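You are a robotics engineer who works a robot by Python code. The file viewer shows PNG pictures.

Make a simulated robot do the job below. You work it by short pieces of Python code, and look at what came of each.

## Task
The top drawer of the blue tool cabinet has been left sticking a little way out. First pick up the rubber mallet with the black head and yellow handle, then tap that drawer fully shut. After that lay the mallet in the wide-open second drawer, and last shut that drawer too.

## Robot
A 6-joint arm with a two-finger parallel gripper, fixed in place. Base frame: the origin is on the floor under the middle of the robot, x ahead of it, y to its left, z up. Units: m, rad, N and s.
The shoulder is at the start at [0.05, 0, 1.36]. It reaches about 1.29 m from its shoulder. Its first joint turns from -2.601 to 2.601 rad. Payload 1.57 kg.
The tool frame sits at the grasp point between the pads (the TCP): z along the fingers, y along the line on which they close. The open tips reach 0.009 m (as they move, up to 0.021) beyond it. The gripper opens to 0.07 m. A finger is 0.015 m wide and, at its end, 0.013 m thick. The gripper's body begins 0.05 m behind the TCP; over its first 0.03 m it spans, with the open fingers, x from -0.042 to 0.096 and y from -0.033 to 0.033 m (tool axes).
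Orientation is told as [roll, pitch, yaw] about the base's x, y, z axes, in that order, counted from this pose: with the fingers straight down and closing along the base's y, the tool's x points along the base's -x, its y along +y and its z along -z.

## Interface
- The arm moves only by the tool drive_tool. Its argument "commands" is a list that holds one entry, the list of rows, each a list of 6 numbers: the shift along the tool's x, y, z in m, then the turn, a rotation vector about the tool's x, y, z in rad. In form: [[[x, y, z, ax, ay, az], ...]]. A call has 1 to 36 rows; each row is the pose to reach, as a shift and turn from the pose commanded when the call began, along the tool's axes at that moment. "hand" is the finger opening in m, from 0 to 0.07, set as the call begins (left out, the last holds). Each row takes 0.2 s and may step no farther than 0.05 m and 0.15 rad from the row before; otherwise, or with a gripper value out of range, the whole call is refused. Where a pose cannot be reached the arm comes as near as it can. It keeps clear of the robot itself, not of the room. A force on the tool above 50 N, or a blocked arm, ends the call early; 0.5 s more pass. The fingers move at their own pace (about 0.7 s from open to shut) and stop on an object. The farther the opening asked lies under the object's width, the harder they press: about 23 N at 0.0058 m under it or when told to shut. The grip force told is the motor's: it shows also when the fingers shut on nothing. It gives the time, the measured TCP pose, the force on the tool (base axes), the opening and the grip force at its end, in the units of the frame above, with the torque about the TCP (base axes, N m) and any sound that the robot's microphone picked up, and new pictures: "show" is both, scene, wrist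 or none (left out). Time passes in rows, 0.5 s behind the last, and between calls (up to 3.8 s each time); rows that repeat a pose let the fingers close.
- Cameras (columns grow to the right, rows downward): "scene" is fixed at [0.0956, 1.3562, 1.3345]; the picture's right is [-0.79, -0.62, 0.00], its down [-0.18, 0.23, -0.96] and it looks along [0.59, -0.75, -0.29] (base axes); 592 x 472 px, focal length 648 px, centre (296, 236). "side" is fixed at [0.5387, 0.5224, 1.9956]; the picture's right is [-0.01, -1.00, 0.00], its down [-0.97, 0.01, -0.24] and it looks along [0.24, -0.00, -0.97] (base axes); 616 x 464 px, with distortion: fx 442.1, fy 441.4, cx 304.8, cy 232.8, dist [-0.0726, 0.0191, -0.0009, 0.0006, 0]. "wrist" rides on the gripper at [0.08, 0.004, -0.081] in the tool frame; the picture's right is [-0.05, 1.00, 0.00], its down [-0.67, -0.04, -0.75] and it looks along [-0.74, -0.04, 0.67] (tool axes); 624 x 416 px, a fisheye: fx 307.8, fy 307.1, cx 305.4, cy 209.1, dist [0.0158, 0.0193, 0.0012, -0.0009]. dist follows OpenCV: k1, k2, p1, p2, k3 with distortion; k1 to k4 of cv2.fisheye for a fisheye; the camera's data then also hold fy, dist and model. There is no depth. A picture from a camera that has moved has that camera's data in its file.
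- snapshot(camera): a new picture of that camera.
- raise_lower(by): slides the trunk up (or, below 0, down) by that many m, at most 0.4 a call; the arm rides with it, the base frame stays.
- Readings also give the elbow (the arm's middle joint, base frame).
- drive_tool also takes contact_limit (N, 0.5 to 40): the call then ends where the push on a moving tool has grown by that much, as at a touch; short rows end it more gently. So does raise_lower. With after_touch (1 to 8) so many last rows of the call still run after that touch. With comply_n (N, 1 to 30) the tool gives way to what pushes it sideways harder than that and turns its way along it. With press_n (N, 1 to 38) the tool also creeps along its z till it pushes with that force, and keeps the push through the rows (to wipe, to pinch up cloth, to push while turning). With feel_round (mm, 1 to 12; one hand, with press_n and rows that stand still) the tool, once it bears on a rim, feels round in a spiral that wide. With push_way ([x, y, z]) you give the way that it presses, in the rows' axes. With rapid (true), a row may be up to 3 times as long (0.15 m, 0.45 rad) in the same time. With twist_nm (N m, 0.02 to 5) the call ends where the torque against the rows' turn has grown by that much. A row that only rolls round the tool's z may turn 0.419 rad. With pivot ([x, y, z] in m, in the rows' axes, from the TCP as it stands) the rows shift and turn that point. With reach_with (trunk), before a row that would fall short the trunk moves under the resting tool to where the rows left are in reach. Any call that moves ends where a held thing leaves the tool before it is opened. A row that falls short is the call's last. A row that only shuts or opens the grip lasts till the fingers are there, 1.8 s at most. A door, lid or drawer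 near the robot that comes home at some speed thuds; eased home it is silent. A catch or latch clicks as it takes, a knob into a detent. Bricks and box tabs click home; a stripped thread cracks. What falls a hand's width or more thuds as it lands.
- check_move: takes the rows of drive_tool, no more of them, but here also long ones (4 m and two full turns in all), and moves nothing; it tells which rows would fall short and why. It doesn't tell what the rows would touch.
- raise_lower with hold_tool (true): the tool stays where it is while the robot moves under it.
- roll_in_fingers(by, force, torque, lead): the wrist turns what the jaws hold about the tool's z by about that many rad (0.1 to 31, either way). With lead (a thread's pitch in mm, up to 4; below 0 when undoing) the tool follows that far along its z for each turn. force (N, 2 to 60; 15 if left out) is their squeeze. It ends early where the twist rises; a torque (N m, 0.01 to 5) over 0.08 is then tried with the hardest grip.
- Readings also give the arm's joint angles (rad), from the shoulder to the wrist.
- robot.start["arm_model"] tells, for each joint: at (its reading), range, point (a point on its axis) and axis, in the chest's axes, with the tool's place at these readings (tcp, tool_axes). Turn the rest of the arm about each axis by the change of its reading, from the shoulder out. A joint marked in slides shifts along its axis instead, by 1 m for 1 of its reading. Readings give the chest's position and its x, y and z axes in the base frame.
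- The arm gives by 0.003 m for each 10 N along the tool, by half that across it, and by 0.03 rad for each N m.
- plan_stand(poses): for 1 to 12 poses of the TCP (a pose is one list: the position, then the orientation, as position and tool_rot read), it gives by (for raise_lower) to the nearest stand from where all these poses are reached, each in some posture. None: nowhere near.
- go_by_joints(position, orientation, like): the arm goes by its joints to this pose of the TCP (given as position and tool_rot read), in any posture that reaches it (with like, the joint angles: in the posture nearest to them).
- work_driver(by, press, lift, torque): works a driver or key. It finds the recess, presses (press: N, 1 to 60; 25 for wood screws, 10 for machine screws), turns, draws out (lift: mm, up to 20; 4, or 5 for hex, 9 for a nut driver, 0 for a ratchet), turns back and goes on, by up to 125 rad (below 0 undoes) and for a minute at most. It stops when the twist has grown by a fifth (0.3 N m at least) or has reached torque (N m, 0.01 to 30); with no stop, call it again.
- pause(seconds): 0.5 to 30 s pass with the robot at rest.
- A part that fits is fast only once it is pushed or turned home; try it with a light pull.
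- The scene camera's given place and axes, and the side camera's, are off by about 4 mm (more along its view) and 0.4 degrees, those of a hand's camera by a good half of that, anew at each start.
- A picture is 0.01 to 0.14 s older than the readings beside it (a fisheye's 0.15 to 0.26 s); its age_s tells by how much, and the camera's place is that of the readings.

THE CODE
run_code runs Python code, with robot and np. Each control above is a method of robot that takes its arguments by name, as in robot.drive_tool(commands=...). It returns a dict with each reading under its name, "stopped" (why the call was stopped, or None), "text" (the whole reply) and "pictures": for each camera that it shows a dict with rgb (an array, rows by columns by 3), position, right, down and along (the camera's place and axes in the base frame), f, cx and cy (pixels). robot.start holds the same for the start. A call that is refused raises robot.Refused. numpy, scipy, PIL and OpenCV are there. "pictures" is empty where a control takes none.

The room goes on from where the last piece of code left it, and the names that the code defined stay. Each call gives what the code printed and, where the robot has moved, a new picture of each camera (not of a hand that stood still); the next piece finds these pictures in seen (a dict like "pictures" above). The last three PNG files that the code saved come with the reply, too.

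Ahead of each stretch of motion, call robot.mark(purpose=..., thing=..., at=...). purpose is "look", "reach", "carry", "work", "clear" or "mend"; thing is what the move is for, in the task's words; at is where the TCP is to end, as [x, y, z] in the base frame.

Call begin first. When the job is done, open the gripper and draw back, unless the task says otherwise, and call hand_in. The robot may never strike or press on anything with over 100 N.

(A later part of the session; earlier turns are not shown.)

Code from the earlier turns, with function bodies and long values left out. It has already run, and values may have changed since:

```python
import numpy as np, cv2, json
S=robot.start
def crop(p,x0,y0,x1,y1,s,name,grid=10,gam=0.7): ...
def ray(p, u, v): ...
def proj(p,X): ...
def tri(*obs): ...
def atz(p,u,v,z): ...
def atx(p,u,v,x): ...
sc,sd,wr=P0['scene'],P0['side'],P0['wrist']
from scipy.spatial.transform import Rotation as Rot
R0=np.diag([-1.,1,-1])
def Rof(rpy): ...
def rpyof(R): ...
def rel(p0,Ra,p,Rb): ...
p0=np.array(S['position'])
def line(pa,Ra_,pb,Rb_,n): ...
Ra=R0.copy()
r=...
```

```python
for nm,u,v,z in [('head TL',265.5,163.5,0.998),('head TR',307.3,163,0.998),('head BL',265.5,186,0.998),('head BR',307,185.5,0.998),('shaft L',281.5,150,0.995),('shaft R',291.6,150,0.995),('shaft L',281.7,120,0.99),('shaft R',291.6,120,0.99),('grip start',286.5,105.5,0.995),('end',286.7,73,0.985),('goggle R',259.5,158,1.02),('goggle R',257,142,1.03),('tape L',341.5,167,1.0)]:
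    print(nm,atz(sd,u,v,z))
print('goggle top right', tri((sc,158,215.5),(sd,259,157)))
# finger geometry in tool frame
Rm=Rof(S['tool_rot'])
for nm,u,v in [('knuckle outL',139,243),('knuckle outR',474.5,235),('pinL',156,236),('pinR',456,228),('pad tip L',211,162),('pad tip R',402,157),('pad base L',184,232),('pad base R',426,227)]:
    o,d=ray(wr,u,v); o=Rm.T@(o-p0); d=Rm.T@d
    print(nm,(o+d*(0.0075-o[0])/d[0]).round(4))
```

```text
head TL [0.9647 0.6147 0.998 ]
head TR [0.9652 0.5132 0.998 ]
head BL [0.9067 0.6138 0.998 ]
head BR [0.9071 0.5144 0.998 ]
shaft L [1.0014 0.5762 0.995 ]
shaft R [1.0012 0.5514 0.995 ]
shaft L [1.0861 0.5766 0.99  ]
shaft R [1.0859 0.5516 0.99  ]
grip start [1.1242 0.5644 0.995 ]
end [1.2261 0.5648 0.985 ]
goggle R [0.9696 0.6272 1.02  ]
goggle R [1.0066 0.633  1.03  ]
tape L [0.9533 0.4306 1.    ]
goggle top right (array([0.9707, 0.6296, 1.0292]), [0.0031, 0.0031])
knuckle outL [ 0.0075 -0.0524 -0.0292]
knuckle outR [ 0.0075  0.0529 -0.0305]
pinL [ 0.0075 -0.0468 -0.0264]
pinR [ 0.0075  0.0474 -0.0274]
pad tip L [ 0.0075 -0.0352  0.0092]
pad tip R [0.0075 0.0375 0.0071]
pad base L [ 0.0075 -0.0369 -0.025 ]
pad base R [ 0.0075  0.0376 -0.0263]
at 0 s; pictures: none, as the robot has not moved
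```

```python
L=0.186
cur={'p':p0.copy(),'R':R0.copy()}
def ease(n,a=0.25):
    # trapezoid speed profile, n rows
    t=(np.arange(n*20)+0.5)/(n*20)
    v=np.minimum(1,np.minimum(t/a,(1-t)/a)); s=np.cumsum(v); s/=s[-1]
    return s[19::20]
def mkrows(way,dz=0.0):
    # way: list of (xy,R); height follows from the wrist's fixed height
    pa,Ra_=cur['p'],cur['R']; zw=pa[2]-L*Ra_[2,2]
    d=np.array([np.hypot(w[0][0]-pa[0],w[0][1]-pa[1]) for w in way]); f=d/max(d.max(),1e-6)
    return [[float(x) for x in rel(pa,Ra_,[w[0][0],w[0][1],zw+L*w[1][2,2]+dz*fi],w[1])] for w,fi in zip(way,f)]
def fit(way,rng=np.arange(-0.005,0.00501,0.001)):
    ok=[dz for dz in rng if 'every row' in robot.check_move(commands=[mkrows(way,dz)])['text']]
    print('dz ok',np.round(ok,4))
    return None if not ok else mkrows(way,float(np.mean(ok)))
def steps(rows):
    a=np.vstack([np.zeros(6),np.array(rows)])
    return np.linalg.norm(np.diff(a[:,:3],axis=0),axis=1).max(), max((Rot.from_rotvec(a[i,3:]).inv()*Rot.from_rotvec(a[i+1,3:])).magnitude() for i in range(len(rows)))
def straight(xy,Rb,n,a=0.25):
    pa,Ra_=cur['p'],cur['R']; rv=Rot.from_matrix(Ra_.T@Rb).as_rotvec()
    return [(pa[:2]+(np.array(xy)-pa[:2])*t,Ra_@Rot.from_rotvec(rv*t).as_matrix()) for t in ease(n,a)]
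way=straight([0.988,0.563],R0,22,0.2)
rows=fit(way); print(steps(rows))
robot.mark(purpose='reach',thing='rubber mallet',at=[0.988,0.563,1.173])
r=robot.drive_tool(commands=[rows],hand=0.05)
print(r['text'])
```

```text
dz ok [-0.003 -0.002 -0.001]
(np.float64(0.045366780682725004), 0.0)
clock: 2.5
position: [0.5001, 0.6153, 1.1747]
tool_rot: [-0.001, 0.001, 0.001]
wrist_force: [-1.4, 0.1, -0.3]
ft_torque: [-0.03, -0.01, -0.03]
width: 0.0496
grasp_force: 0.1
joint angles: [-0.939, 0.0, 0.141, 0.141, 0.0, -1.571, 0.937]
elbow: [0.4408, 0.5356, 1.3615]
out of reach, approached as far as the arm can: row 10 (row 10: the arm can't take that pose from this posture; short by 0.047 m and 0.0 rad)
joints allow a turn about the tool's z of: [1.92, -3.84]
trunk travel left (down, up): [-0.855, 0.115]
chest position: [-0.001, -0.0001, 1.3599]
chest axes: [[1.0, 0.0, 0.0005], [0.0, 1.0, -0.0001], [-0.0005, 0.0001, 1.0]]
at 2 s; pictures: scene, wrist, side
```

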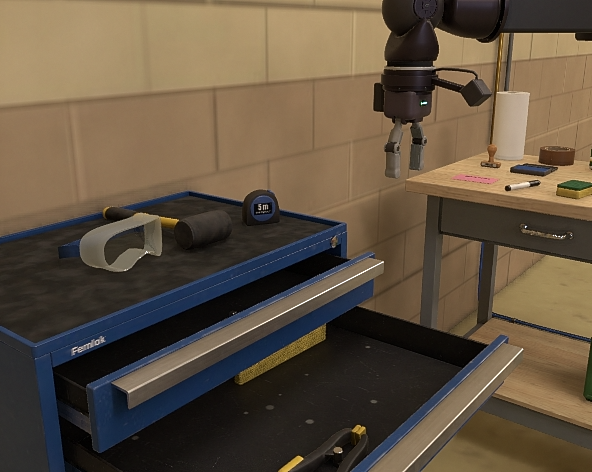

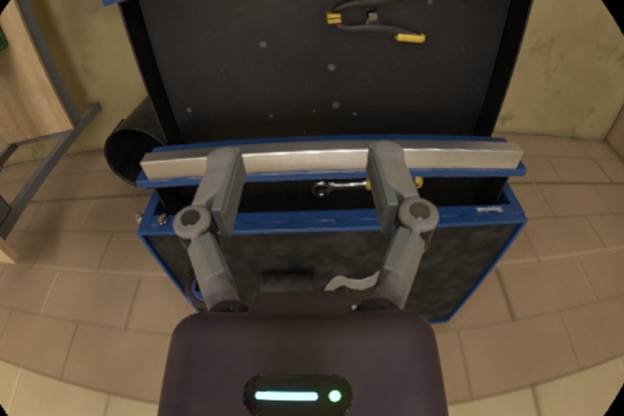

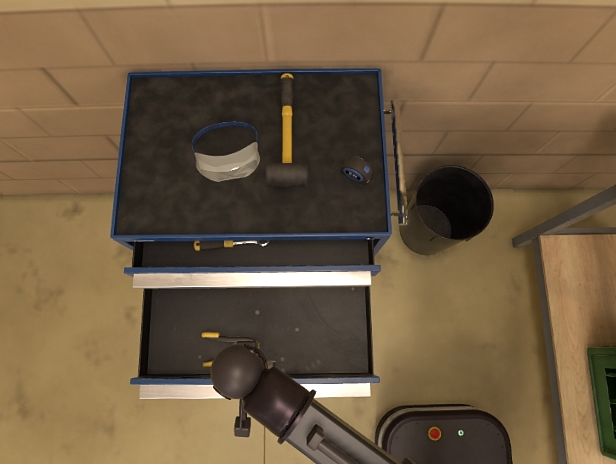

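```python
P1=dict(seen); r1=r
def ok(rows): return 'every row' in robot.check_move(commands=[rows])['text']
def window(shift,n=1,lo=-0.006,hi=0.006,st=0.0005):
    out=[]
    for dz in np.arange(lo,hi+1e-9,st):
        rows=[[shift[0]*t,shift[1]*t,dz*t,0,0,0] for t in np.arange(1,n+1)/n]
        if ok(rows): out.append(round(float(dz),4))
    return out
for sh,n in (([0,0],1),([-0.045,0],1),([-0.2,-0.02],5),([-0.488,-0.052],12)):
    print(sh,window(sh,n))
```

```text
[0, 0] [-0.0015, -0.001, -0.0005, 0.0, 0.0005, 0.001, 0.0015, 0.002, 0.0025, 0.003, 0.0035, 0.004]
[-0.045, 0] [-0.001, -0.0005, 0.0, 0.0005, 0.001, 0.0015, 0.002, 0.0025, 0.003, 0.0035]
[-0.2, -0.02] [0.0, 0.0005, 0.001, 0.0015, 0.002, 0.0025, 0.003, 0.0035]
[-0.488, -0.052] [0.0005, 0.001, 0.0015, 0.002, 0.0025, 0.003, 0.0035, 0.004, 0.0045, 0.005]
at 2 s; pictures: scene, wrist, side
```

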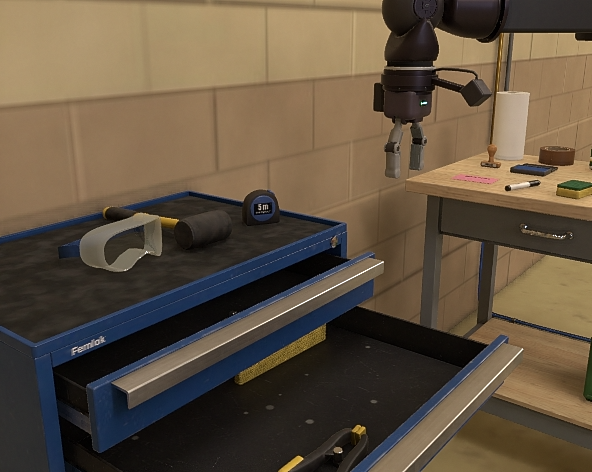

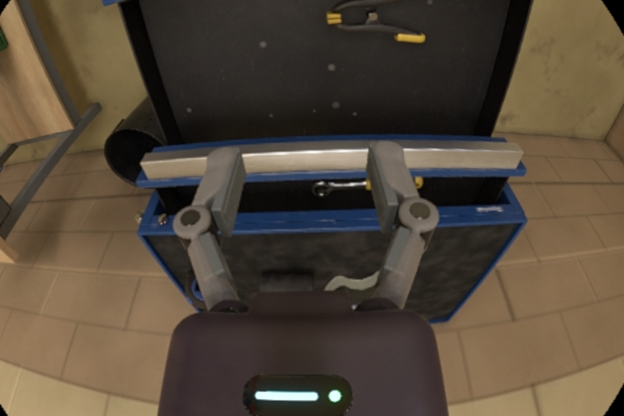

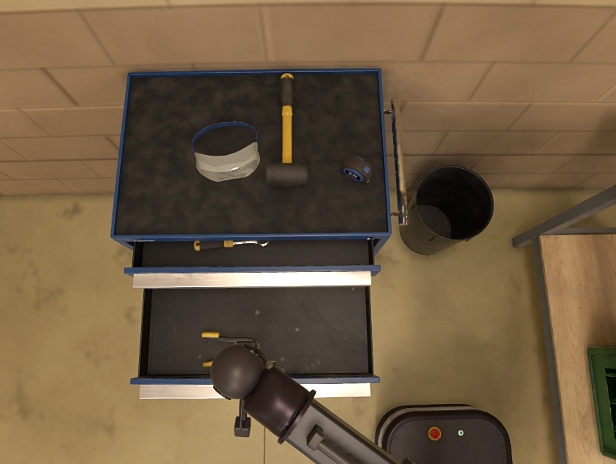

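```python
def setcur(r,R): cur['p']=np.array(r['position'],float); cur['R']=R.copy()
def mk2(way,c0,g):
    # c0,g: height correction (base z) at start and its gradient over the wrist's xy shift
    pa,Ra_=cur['p'],cur['R']; zw=pa[2]-L*Ra_[2,2]
    return [[float(x) for x in rel(pa,Ra_,[w[0][0],w[0][1],zw+L*w[1][2,2]+c0+np.dot(g,np.array(w[0])-pa[:2])],w[1])] for w in way]
def centre(f,guess=0.0):
    # middle of the interval of values for which f is true
    for t in (0,1,-1,2,-2,3,-3,4,-4,5,-5):
        if f(guess+t*0.0015): m=guess+t*0.0015;break
    else: return None
    e=[]
    for s in (-1,1):
        a,b=m,m+s*0.007
        for i in range(5):
            c=(a+b)/2
            if f(c): a=c
            else: b=c
        e.append((a+b)/2)
    return (e[0]+e[1])/2,(e[1]-e[0])/2
def plane(d1,d2):
    c0,h=centre(lambda c: ok(mk2([(cur['p'][:2],cur['R'])],c,np.zeros(2))))
    A=[];b=[]
    for d in (d1,d2):
        d=np.array(d,float); n=int(np.ceil(np.linalg.norm(d)/0.03))
        way=[(cur['p'][:2]+d*t,cur['R']) for t in np.arange(0,n+1)/n]
        c,h2=centre(lambda c: ok(mk2(way,c0,c*d/d.dot(d))))
        A.append(d);b.append(c); print(' d',d,'c',round(c,4),'+-',round(h2,4))
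    g=np.linalg.solve(np.array(A),np.array(b)); print('c0',round(c0,4),'+-',round(h,4),'g',g.round(4))
    return c0,g
setcur(r1,R0)
c0,g=plane([0.48,-0.05],[0.0,0.3])
way=straight([0.988,0.563],R0,16,0.22)
rows=mk2(way,c0,g); print(steps(rows),ok(rows))
```

```text
 d [ 0.48 -0.05] c -0.0036 +- 0.0022
 d [0.  0.3] c -0.0013 +- 0.0025
c0 -0.0011 +- 0.003 g [-0.0079 -0.0044]
(np.float64(0.03931923732151), 0.0) True
at 2 s; pictures: scene, wrist, side
```

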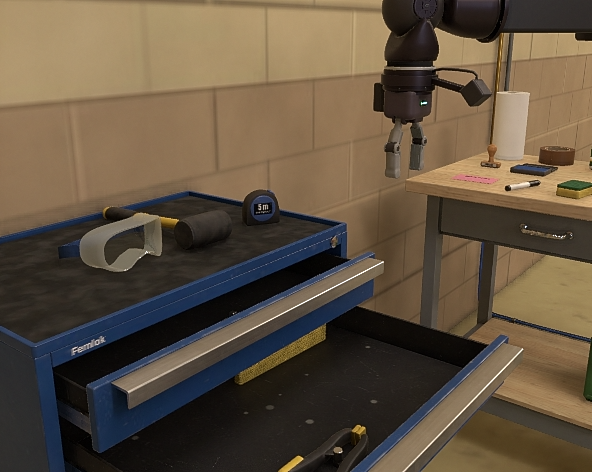

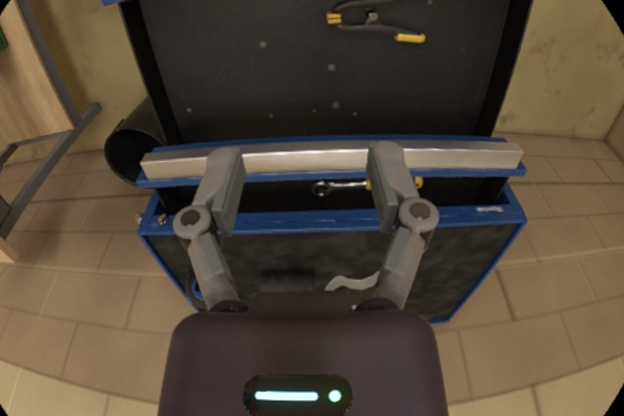

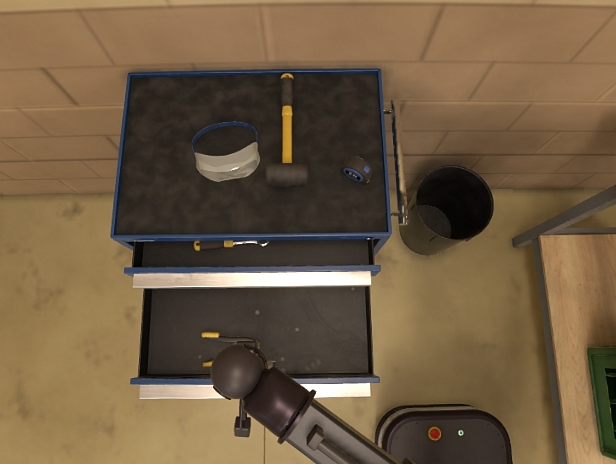

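```python
d=np.array([0.988,0.563])-cur['p'][:2]
for c in np.arange(-0.012,0.0081,0.001):
    t=robot.check_move(commands=[mk2(way,c0,c*d/d.dot(d))])['text']
    print(round(c,4),t[:150])
```

```text
-0.012 would fall short: row 5, 6, 7, 8, 9, 10, 11, 12, 13, 14, 15, 16 (row 5: the arm can't take that pose from this posture; short by 0.011 m and 0.0 rad; 
-0.011 would fall short: row 5, 6, 7, 8, 9, 10, 11, 12, 13, 14, 15, 16 (row 5: the arm can't take that pose from this posture; short by 0.011 m and 0.0 rad; 
-0.01 would fall short: row 6, 7, 8, 9, 10, 11, 12, 13, 14, 15, 16 (row 6: the arm can't take that pose from this posture; short by 0.039 m and 0.0 rad; no 
-0.009 would fall short: row 6, 7, 8, 9, 10, 11, 12, 13, 14, 15, 16 (row 6: the arm can't take that pose from this posture; short by 0.02 m and 0.0 rad; no c
-0.008 would fall short: row 7, 8, 9, 10, 11, 12, 13, 14, 15, 16 (row 7: the arm can't take that pose from this posture; short by 0.019 m and 0.0 rad; no cle
-0.007 would fall short: row 9, 10, 11, 12, 13, 14, 15, 16 (row 9: the arm can't take that pose from this posture; short by 0.029 m and 0.0 rad; no clear pos
-0.006 would fall short: row 9, 10, 11, 12, 13, 15 (row 9: the arm can't take that pose from this posture; short by 0.01 m and 0.0 rad; no clear posture reac
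-0.005 every row is in reach
-0.004 every row is in reach
-0.003 every row is in reach
-0.002 every row is in reach
-0.001 every row is in reach
0.0 would fall short: row 14, 15, 16 (row 14: the arm is stretched; short by 0.027 m and 0.0 rad; no clear posture reaches the last pose from here; with r
0.001 would fall short: row 12, 13, 14, 15, 16 (row 12: the arm can't take that pose from this posture; short by 0.01 m and 0.0 rad; no clear posture reache
0.002 would fall short: row 10, 11, 12, 13, 14, 15, 16 (row 10: the arm can't take that pose from this posture; short by 0.01 m and 0.0 rad; no clear postur
0.003 would fall short: row 8, 10, 11, 12, 13, 14, 15, 16 (row 8: the arm can't take that pose from this posture; short by 0.019 m and 0.0 rad; no clear pos
0.004 would fall short: row 8, 9, 10, 11, 12, 13, 14, 15, 16 (row 8: the arm can't take that pose from this posture; short by 0.038 m and 0.0 rad; no clear 
0.005 would fall short: row 7, 8, 9, 10, 11, 12, 13, 14, 15, 16 (row 7: the arm can't take that pose from this posture; short by 0.019 m and 0.0 rad; no cle
0.006 would fall short: row 7, 8, 9, 10, 11, 12, 13, 14, 15, 16 (row 7: the arm can't take that pose from this posture; short by 0.039 m and 0.0 rad; no cle
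0.007 would fall short: row 6, 7, 8, 9, 10, 11, 12, 13, 14, 15, 16 (row 6: the arm can't take that pose from this posture; short by 0.02 m and 0.0 rad; no c
0.008 would fall short: row 6, 7, 8, 9, 10, 11, 12, 13, 14, 15, 16 (row 6: the arm can't take that pose from this posture; short by 0.039 m and 0.0 rad; no
at 2 s; pictures: scene, wrist, side
```

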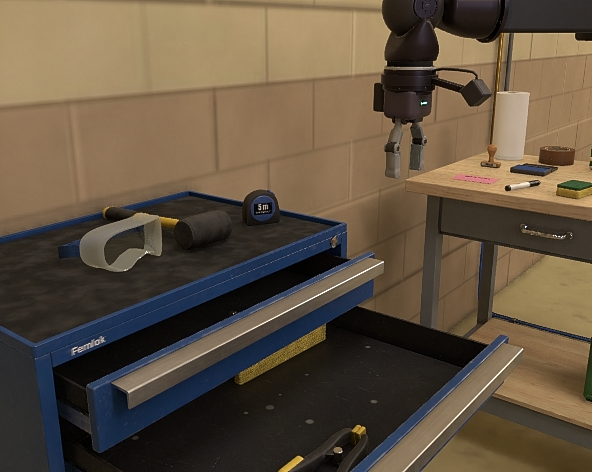

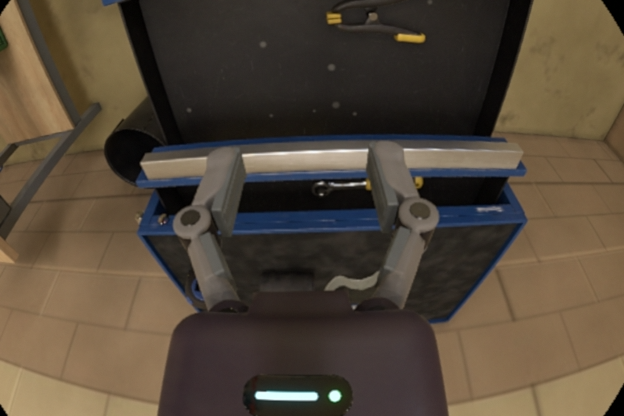

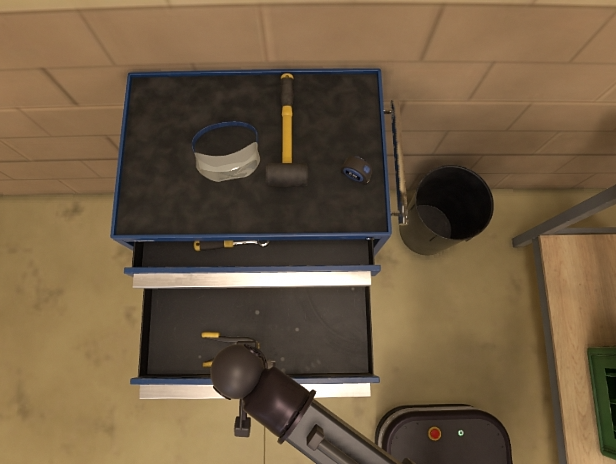

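```python
rows=mk2(way,c0,-0.003*d/d.dot(d))
robot.mark(purpose='reach',thing='rubber mallet',at=[0.988,0.563,1.173])
r=robot.drive_tool(commands=[rows])
print(r['text'])
```

```text
clock: 6.1
position: [0.9891, 0.5636, 1.1736]
tool_rot: [-0.001, 0.001, 0.001]
wrist_force: [0.0, -0.2, 0.8]
ft_torque: [0.01, -0.01, 0.0]
width: 0.0496
grasp_force: 0.0
joint angles: [-0.541, 0.0, 0.307, 0.307, 0.0, -1.571, 0.541]
elbow: [0.9013, 0.5138, 1.3601]
joints allow a turn about the tool's z of: [2.443, -3.491]
trunk travel left (down, up): [-0.855, 0.115]
chest position: [-0.0004, -0.0001, 1.3599]
chest axes: [[1.0, 0.0, 0.0], [0.0, 1.0, -0.0001], [0.0, 0.0001, 1.0]]
at 6 s; pictures: scene, wrist, side
```

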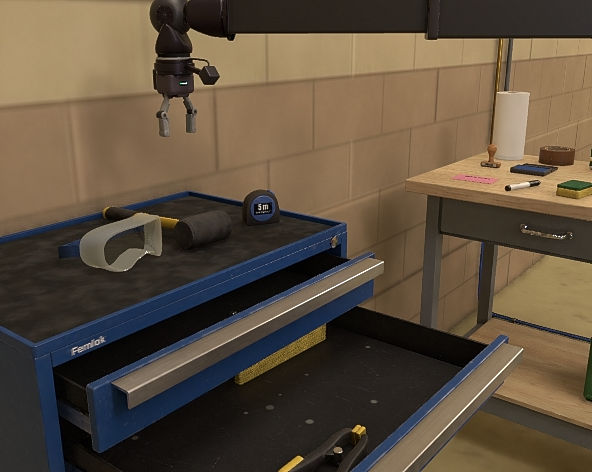

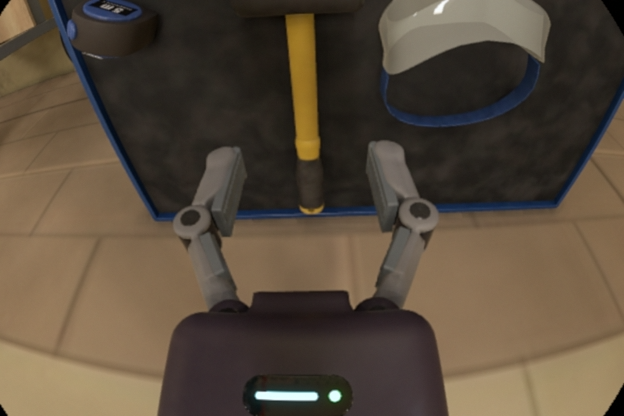

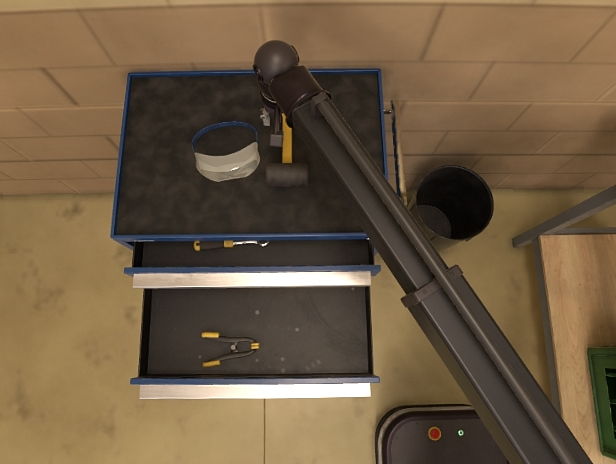

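```python
P2=dict(seen); r2=r
w2=P2['wrist']
for nm,u,v in [('back-right top',157,221),('back-left',558,208)]: print(nm,atz(w2,u,v,0.976))
crop(w2,220,0,400,230,5,'a.png')
crop(P2['scene'],130,40,240,150,8,'b.png')
crop(P1['scene'],360,80,470,190,8,'c.png')
print(proj(P2['scene'],[r2['position'],np.array(r2['position'])+[0,0.025,-0.012],np.array(r2['position'])+[0,-0.025,-0.012]]))
print(proj(P1['scene'],[r1['position'],np.array(r1['position'])+[0,0.025,-0.012],np.array(r1['position'])+[0,-0.025,-0.012]]))
print({k:v for k,v in w2.items() if k!='rgb'})
```

```text
back-right top [1.2353 0.3228 0.976 ]
back-left [1.2405 0.9833 0.976 ]
[[176.24733134 129.53285339]
 [166.01749419 137.82003726]
 [186.86379515 134.61195489]]
[[401.70856771 164.84582322]
 [391.60297313 177.05946886]
 [410.5113088  170.9317936 ]]
{'position': array([0.9101, 0.5686, 1.2543]), 'right': array([ 5.390e-02,  9.986e-01, -2.000e-04]), 'down': array([ 0.6665, -0.0358,  0.7447]), 'along': array([ 0.7436, -0.0403, -0.6674]), 'f': 307.8, 'cx': 305.4, 'cy': 209.1, 'fy': 307.1, 'dist': array([ 0.0158,  0.0193,  0.0012, -0.0009]), 'model': 'fisheye', 'age_s': 0.164}
at 6 s; pictures: a.png, b.png, c.png
```

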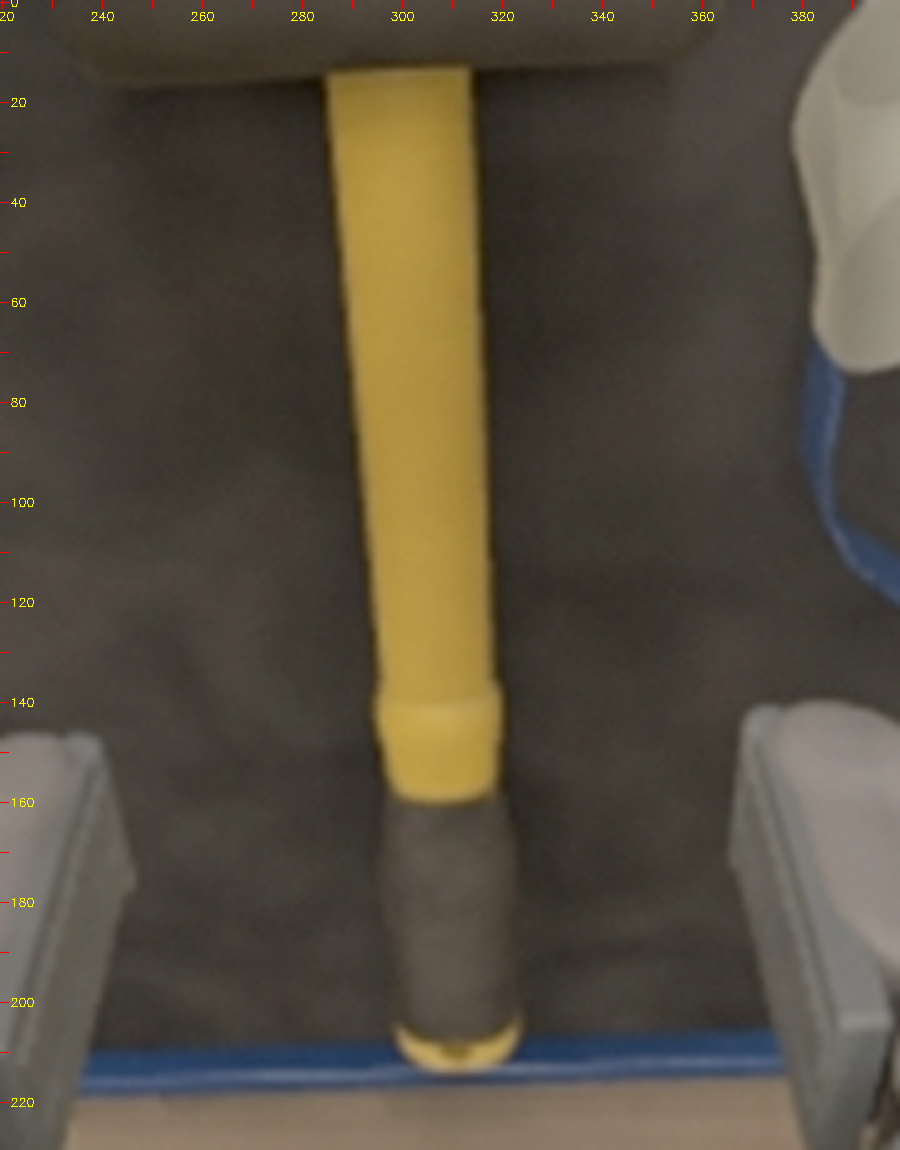

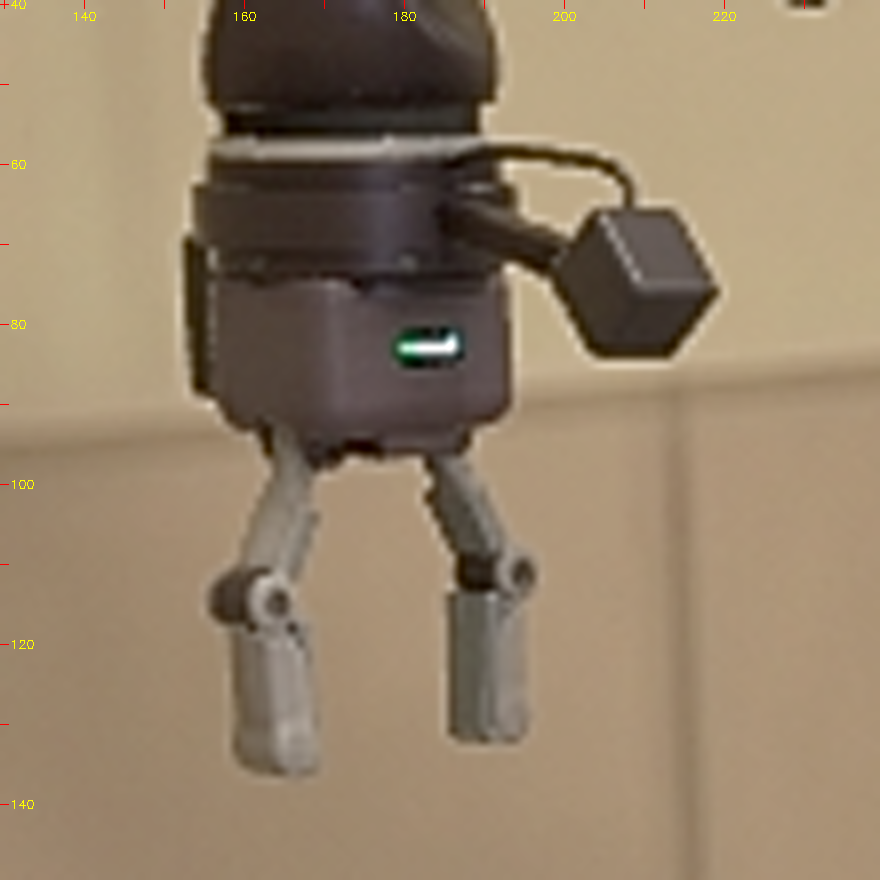

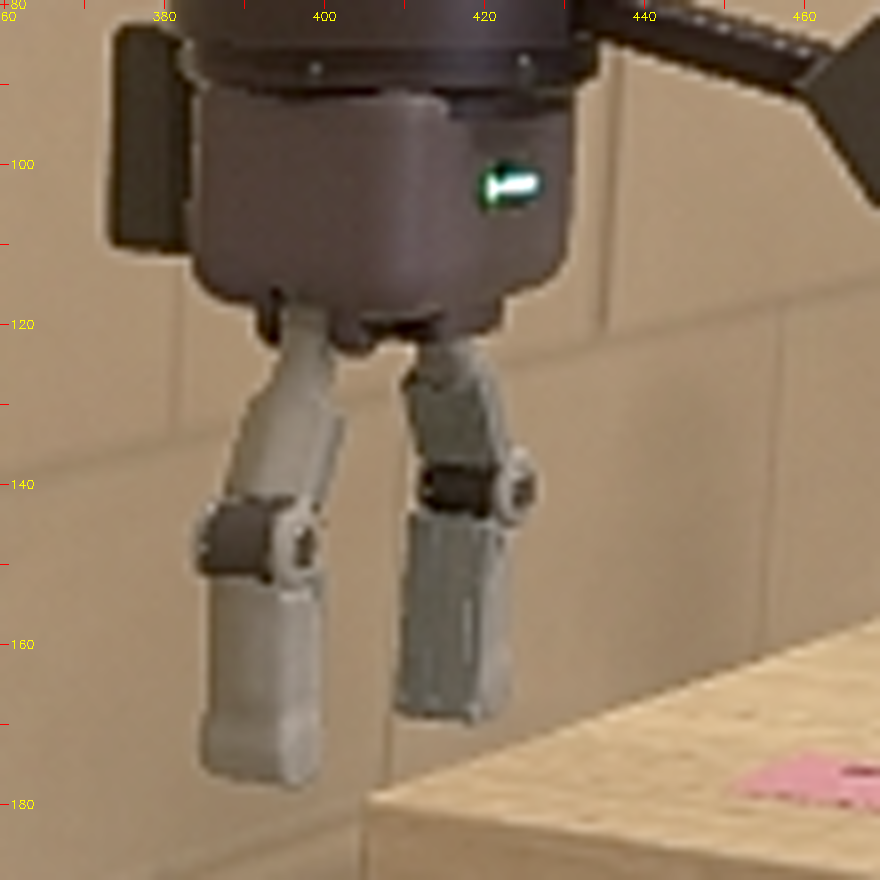

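```python
w1=P1['wrist']
crop(w1,120,0,340,260,5,'a.png')
crop(w1,330,0,550,260,5,'b.png')
crop(w2,130,130,590,240,3,'c.png')
```

```text
at 6 s; pictures: a.png, b.png, c.png
```

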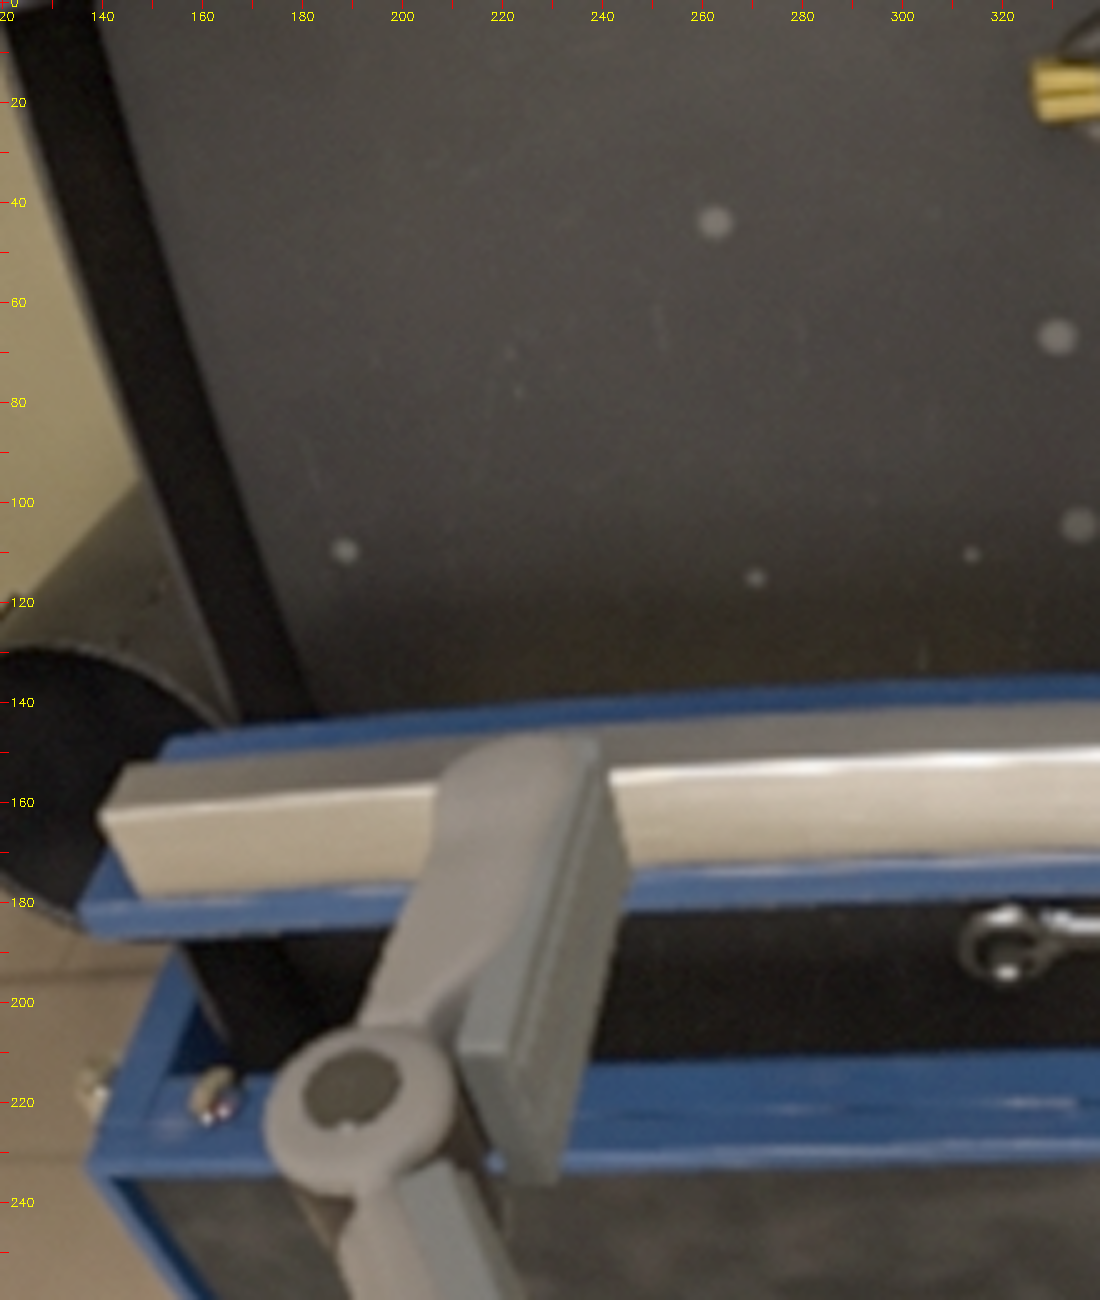

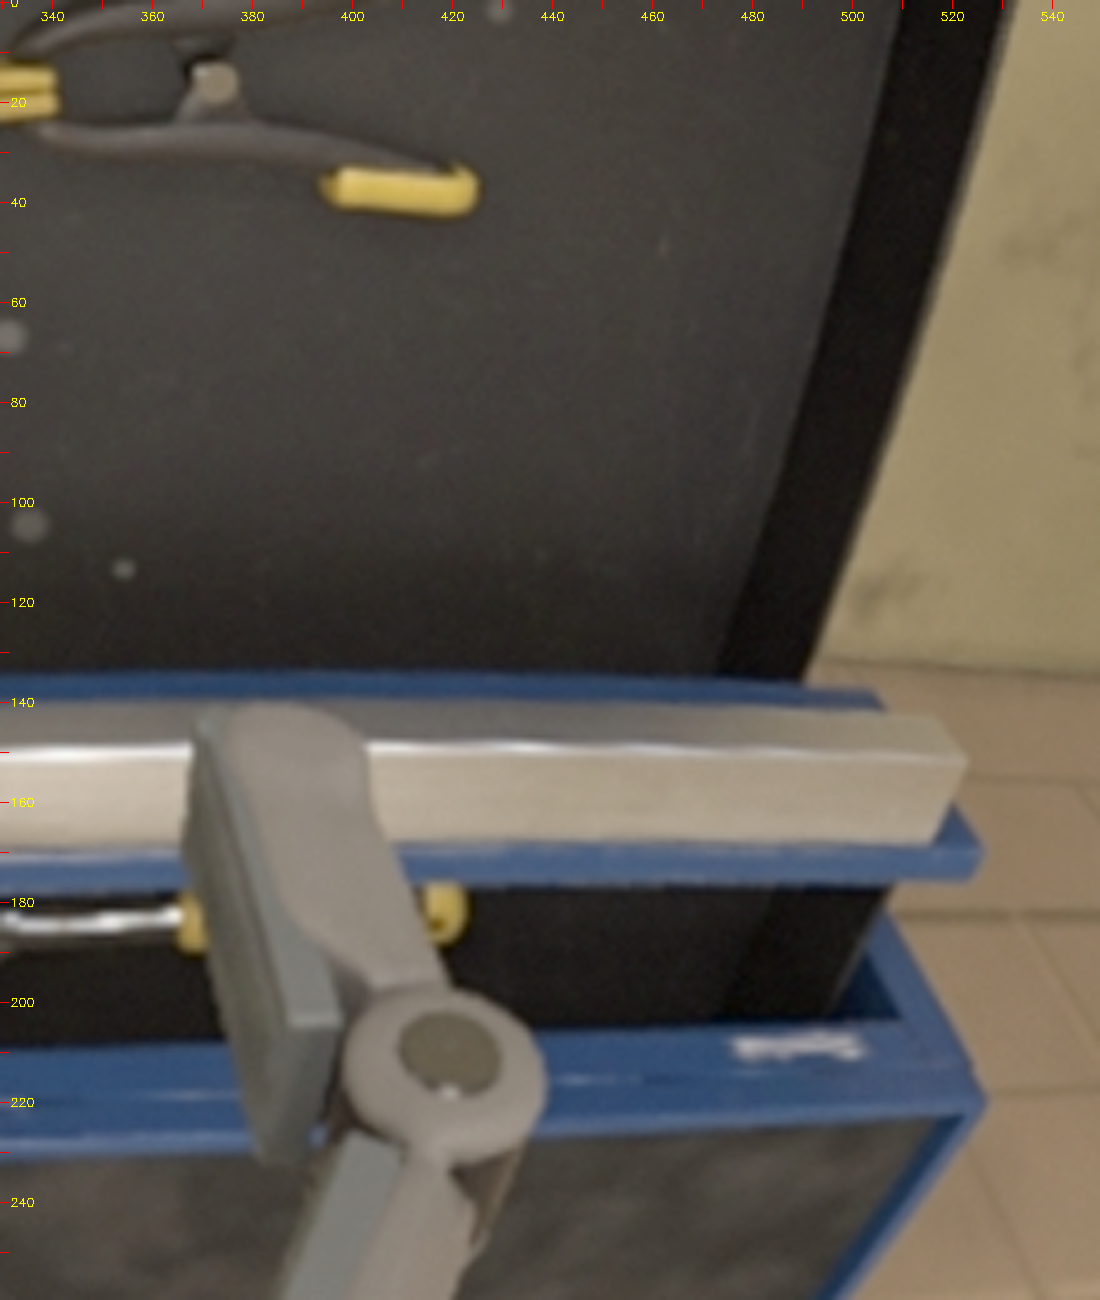

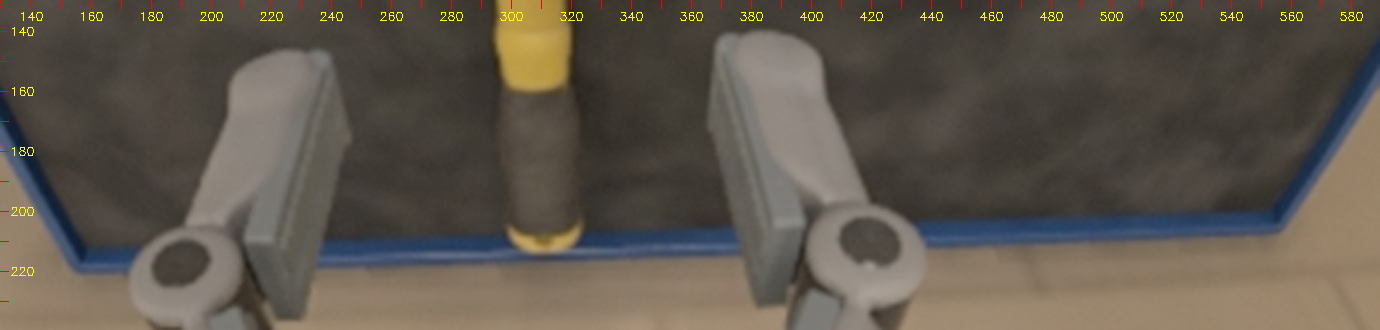

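```python
from scipy.optimize import least_squares
CAM={'sc':sc,'sd':sd,'w0':wr,'w1':w1,'w2':w2}
O={
'cFL':[('sc',34.5,347),('sd',110.5,236),('w1',526.7,220)],
'cFR':[('sc',346,224),('sd',390.5,233),('w1',136.7,232.3)],
'cBR':[('sc',188,190.7),('sd',380,69),('w2',155,220.5)],
'cBL':[('sd',128,73),('w2',556.5,207.3)],
'd1TL':[('sc',91,385.5),('sd',123.7,271),('w1',526,169.3)],
'd1TR':[('sc',374,254),('sd',380,269.5),('w1',135.5,181)],
'd1BL':[('sc',99,452),('w1',504.5,138)],
'd1BR':[('sc',372.5,295),('w1',153.5,147.7)],
'h1L':[('sc',127.5,392),('sd',132.3,287),('w1',523,151.5)],
'h1R':[('sc',383,261.5),('sd',370.3,284.5),('w1',139.5,162.7)],
'h1Lb':[('sc',128.5,408.7),('w1',516,142.7)],
'h1Rb':[('sc',383,273),('w1',145,152.5)],
'h2R':[('sc',522.5,348.5),('sd',370,396),('w0',153.5,146)],
'h2L':[('sd',139,398.3),('w0',476.5,134)],
'd2TR':[('sc',507.5,337),('sd',379,381),('w0',150,162)],
'd2TL':[('sd',129.7,383.5),('w0',482,151)],
's1':[('sc',309.3,421),('sd',256.6,311.8),('w0',317.4,194),('w1',331,67)],
's2':[('sc',373.2,401),('sd',296.5,328.8),('w0',267.4,180.7),('w1',262.5,43.8)],
's3':[('sc',367,346.3),('sd',352.3,288),('w1',188.6,109.7)],
's4':[('sc',269.3,407),('w0',321,214.7),('w1',335.3,104.5)],
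's5':[('sc',245.6,412.4),('w0',335,219.2),('w1',354.2,113.3)],
's6':[('sc',306,374),('w0',274,220.3),('w1',270.7,115)],
'pin':[('sc',337.5,449.5),('sd',232.3,347),('w0',347,169),('w1',372.5,16)],
'hole':[('sd',286.6,76.3),('w2',310.7,209.7)],
'gripstart':[('sd',286.5,105.3),('w2',307,160)],
}
K=[('sc',177.2,133.6,np.array(r2['position'])-[0,0,0.015]),('sc',404,172.8,np.array(r1['position'])-[0,0,0.015])]
def adj(p,e):
    B=np.array([p['right'],p['down'],p['along']]).T
    B2=B@Rot.from_rotvec(e[3:]).as_matrix()
    q=dict(p); q['position']=np.array(p['position'])+B@e[:3]; q['right'],q['down'],q['along']=B2.T
    return q
names=list(O)
X0=np.array([tri(*[(CAM[c],u,v) for c,u,v in O[n]])[0] for n in names])
def cams(x): return {k:adj(p,x[{'sc':0,'sd':6}.get(k,12):][:6]) for k,p in CAM.items()}
def res(x):
    C=cams(x);X=x[18:].reshape(-1,3);out=[]
    for n,Xi in zip(names,X):
        for c,u,v in O[n]: out+=list((proj(C[c],Xi)[0]-[u,v])/0.7)
    for c,u,v,Xi in K: out+=list((proj(C[c],Xi)[0]-[u,v])/1.2)
    sg=np.r_[[.004]*3,[.006]*3,[.004]*3,[.006]*3,[.002]*3,[.004]*3]
    out+=list(x[:18]/sg)
    D=dict(zip(names,X))
    for grp in (['cFL','cFR','cBR','cBL'],['s1','s2','s3','s4','s5','s6'],['h1L','h1R'],['h2L','h2R'],['d1TL','d1TR']):
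        z=np.array([D[k][2] for k in grp]); out+=list((z-z.mean())/0.001)
    return np.array(out)
sol=least_squares(res,np.r_[np.zeros(18),X0.ravel()],loss='soft_l1',x_scale=0.003)
E=sol.x[:18]; print(E.reshape(3,6).round(4), 'rms',np.sqrt(np.mean(sol.fun**2)))
for n,Xi in zip(names,sol.x[18:].reshape(-1,3)): print(n,Xi.round(4))
C=cams(sol.x)
def fix(p,which): return adj(p,E[{'scene':0,'side':6,'wrist':12}[which]:][:6])
print('head face',tri((C['sc'],183.3,235),(C['sd'],265.5,174.5)))
for z in (0.985,0.99,0.995):
    print(z,'shaft',atz(C['w2'],285.5,20,z),atz(C['w2'],314,20,z),atz(C['w2'],293,100,z),atz(C['w2'],317.3,100,z),'head',atz(C['w2'],299,13.5,z), 'side',atz(C['sd'],286.5,163,z),atz(C['sd'],286.5,186,z))
for u,v in ((170,217.3),(170,227.3),(160,215.7),(160,226.7)):
    o,d=ray(C['sc'],u,v); print('shaft edge in scene',(o+d*(0.563-o[1])/d[1]).round(4))
```

```text
[[ 0.0003  0.0027  0.0061 -0.0028 -0.0029 -0.0012]
 [ 0.0006  0.0042 -0.0039  0.002   0.0039  0.003 ]
 [ 0.0001  0.0015 -0.0004 -0.0037 -0.0006 -0.0042]] rms 0.5424745247563342
cFL [0.7899 0.9883 0.9677]
cFR [0.7922 0.3087 0.9677]
cBR [1.2499 0.3092 0.9679]
cBL [1.2483 0.9897 0.968 ]
d1TL [0.7123 0.9653 0.9295]
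d1TR [0.7098 0.3323 0.9284]
d1BL [0.7089 0.9665 0.8411]
d1BR [0.7092 0.3324 0.8422]
h1L [0.6739 0.9422 0.9258]
h1R [0.6748 0.3563 0.9262]
h1Lb [0.675  0.9422 0.9026]
h1Rb [0.6741 0.356  0.9032]
h2R [0.4037 0.3573 0.8331]
h2L [0.4025 0.9386 0.8334]
d2TR [0.4392 0.3328 0.8335]
d2TL [0.4385 0.9623 0.8367]
s1 [0.6238 0.6507 0.7568]
s2 [0.5759 0.5404 0.7568]
s3 [0.6875 0.3823 0.7571]
s4 [0.6986 0.6583 0.7566]
s5 [0.7179 0.6936 0.7566]
s6 [0.7155 0.5382 0.7568]
pin [0.5286 0.7121 0.7815]
hole [1.2158 0.5589 0.9852]
gripstart [1.1263 0.5584 0.991 ]
head face (array([0.9378, 0.6099, 0.9892]), [0.0005, 0.0005])
0.985 shaft [0.9739 0.5476 0.985 ] [0.9753 0.5715 0.985 ] [1.054  0.5481 0.985 ] [1.0552 0.5717 0.985 ] head [0.9688 0.5593 0.985 ] side [0.9698 0.5591 0.985 ] [0.9094 0.5591 0.985 ]
0.99 shaft [0.9727 0.5479 0.99  ] [0.9741 0.5715 0.99  ] [1.0514 0.5485 0.99  ] [1.0525 0.5717 0.99  ] head [0.9677 0.5594 0.99  ] side [0.9676 0.5589 0.99  ] [0.9075 0.5589 0.99  ]
0.995 shaft [0.9716 0.5483 0.995 ] [0.9729 0.5714 0.995 ] [1.0487 0.5489 0.995 ] [1.0498 0.5716 0.995 ] head [0.9667 0.5596 0.995 ] side [0.9655 0.5587 0.995 ] [0.9057 0.5587 0.995 ]
shaft edge in scene [1.0251 0.563  0.9963]
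shaft edge in scene [1.0268 0.563  0.9761]
shaft edge in scene [1.0541 0.563  0.9945]
shaft edge in scene [1.0562 0.563  0.9719]
at 6 s; pictures: none, as the robot has not moved
```

```python
robot.mark(purpose='reach',thing='rubber mallet',at=[0.989,0.56,0.987])
r=robot.raise_lower(by=-0.186)
print(r['text'])
```

```text
clock: 8.5
position: [0.9878, 0.5653, 0.9877]
tool_rot: [-0.001, 0.001, 0.001]
wrist_force: [0.0, 0.2, -0.7]
ft_torque: [0.01, 0.04, -0.01]
width: 0.0496
grasp_force: 0.2
joint angles: [-0.541, 0.0, 0.307, 0.307, 0.0, -1.571, 0.543]
elbow: [0.9012, 0.5125, 1.1727]
trunk travel left (down, up): [-0.669, 0.301]
chest position: [-0.0008, -0.0003, 1.1736]
chest axes: [[1.0, 0.0, -0.0001], [0.0, 1.0, -0.0002], [0.0001, 0.0002, 1.0]]
at 8 s; pictures: scene, wrist, side
```

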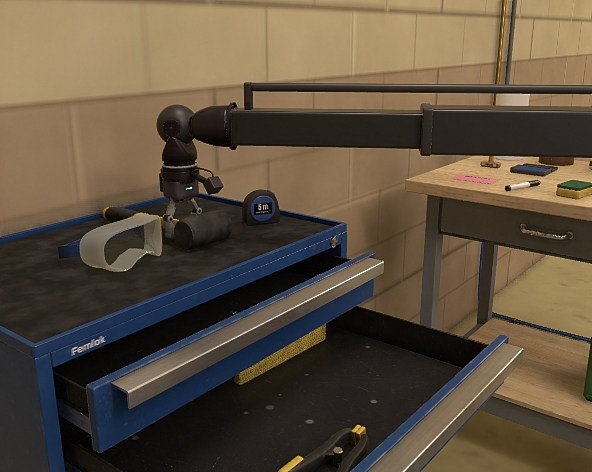

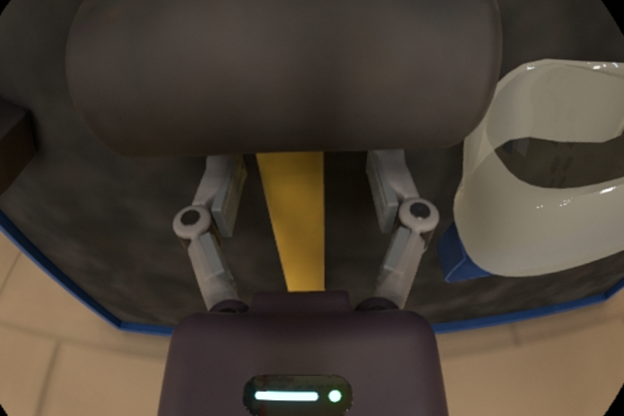

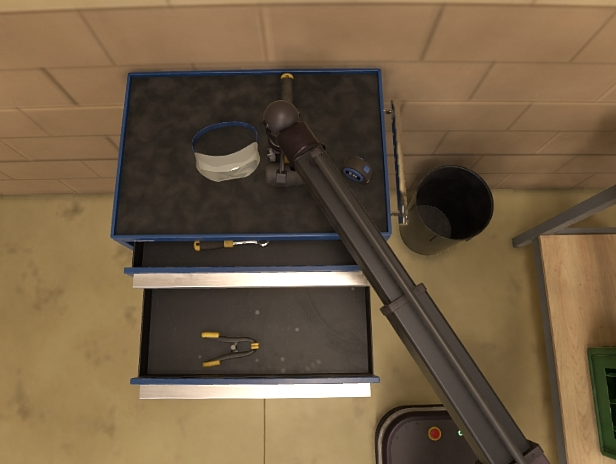

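```python
P3=dict(seen); r3=r
setcur(r,R0)
c0,h=centre(lambda c: ok([[0,-0.0045,c,0,0,0]])); print(c0,h)
robot.mark(purpose='reach',thing='rubber mallet',at=[0.988,0.560,0.987])
r=robot.drive_tool(commands=[[[0,-0.0045,c0,0,0,0]]*4],hand=0.0)
print(r['text'])
```

```text
0.00021874999999999976 0.002515625
clock: 9.4
position: [0.9878, 0.56, 0.9874]
tool_rot: [-0.001, 0.001, 0.001]
wrist_force: [-0.4, 0.0, 0.4]
mean force: [0.01, -0.47, 2.35]
ft_torque: [0.04, -0.03, 0.03]
width: 0.0224
grasp_force: 22.8
joint angles: [-0.538, 0.0, 0.305, 0.305, 0.0, -1.571, 0.538]
elbow: [0.9017, 0.5119, 1.1744]
joints allow a turn about the tool's z of: [2.443, -3.491]
trunk travel left (down, up): [-0.669, 0.301]
chest position: [-0.0007, -0.0008, 1.1742]
chest axes: [[1.0, 0.0, 0.0001], [0.0, 1.0, 0.0001], [-0.0001, -0.0001, 1.0]]
at 9 s; pictures: scene, wrist, side
```

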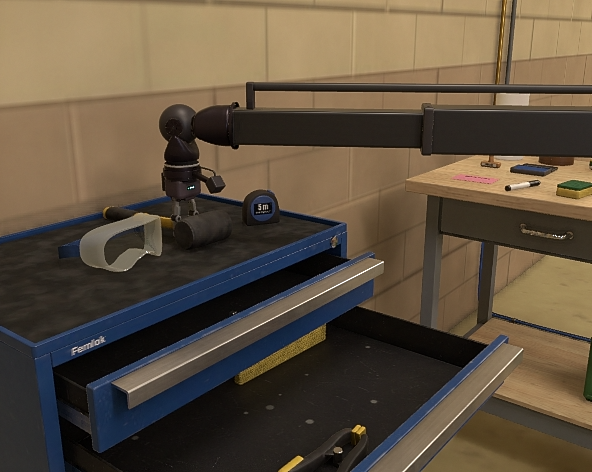

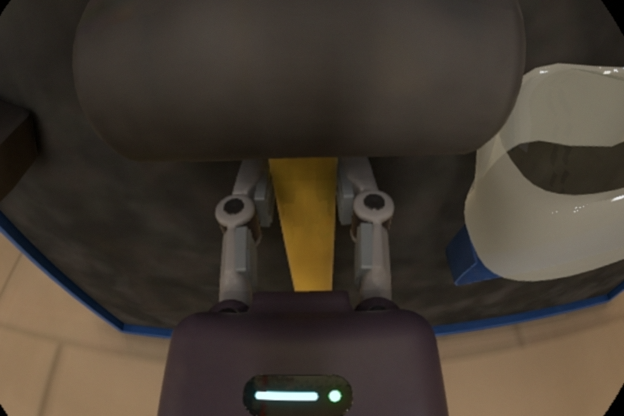

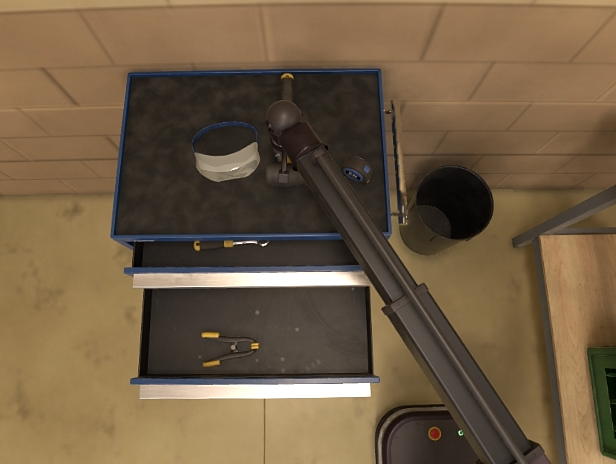

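```python
P4=dict(seen); r4=r
robot.mark(purpose='carry',thing='rubber mallet',at=[0.988,0.560,1.077])
r=robot.raise_lower(by=0.09)
print(r['text'])
```

```text
clock: 11.0
position: [0.9881, 0.5603, 1.0792]
tool_rot: [-0.002, -0.001, 0.001]
wrist_force: [-0.8, -0.3, -5.3]
ft_torque: [0.01, -0.01, 0.01]
width: 0.0224
grasp_force: 23.2
joint angles: [-0.538, 0.0, 0.305, 0.305, -0.002, -1.569, 0.539]
elbow: [0.8999, 0.5088, 1.2667]
trunk travel left (down, up): [-0.759, 0.211]
chest position: [0.0014, -0.0004, 1.2649]
chest axes: [[1.0, 0.0, -0.0007], [0.0, 1.0, -0.0005], [0.0007, 0.0005, 1.0]]
at 11 s; pictures: scene, wrist, side
```

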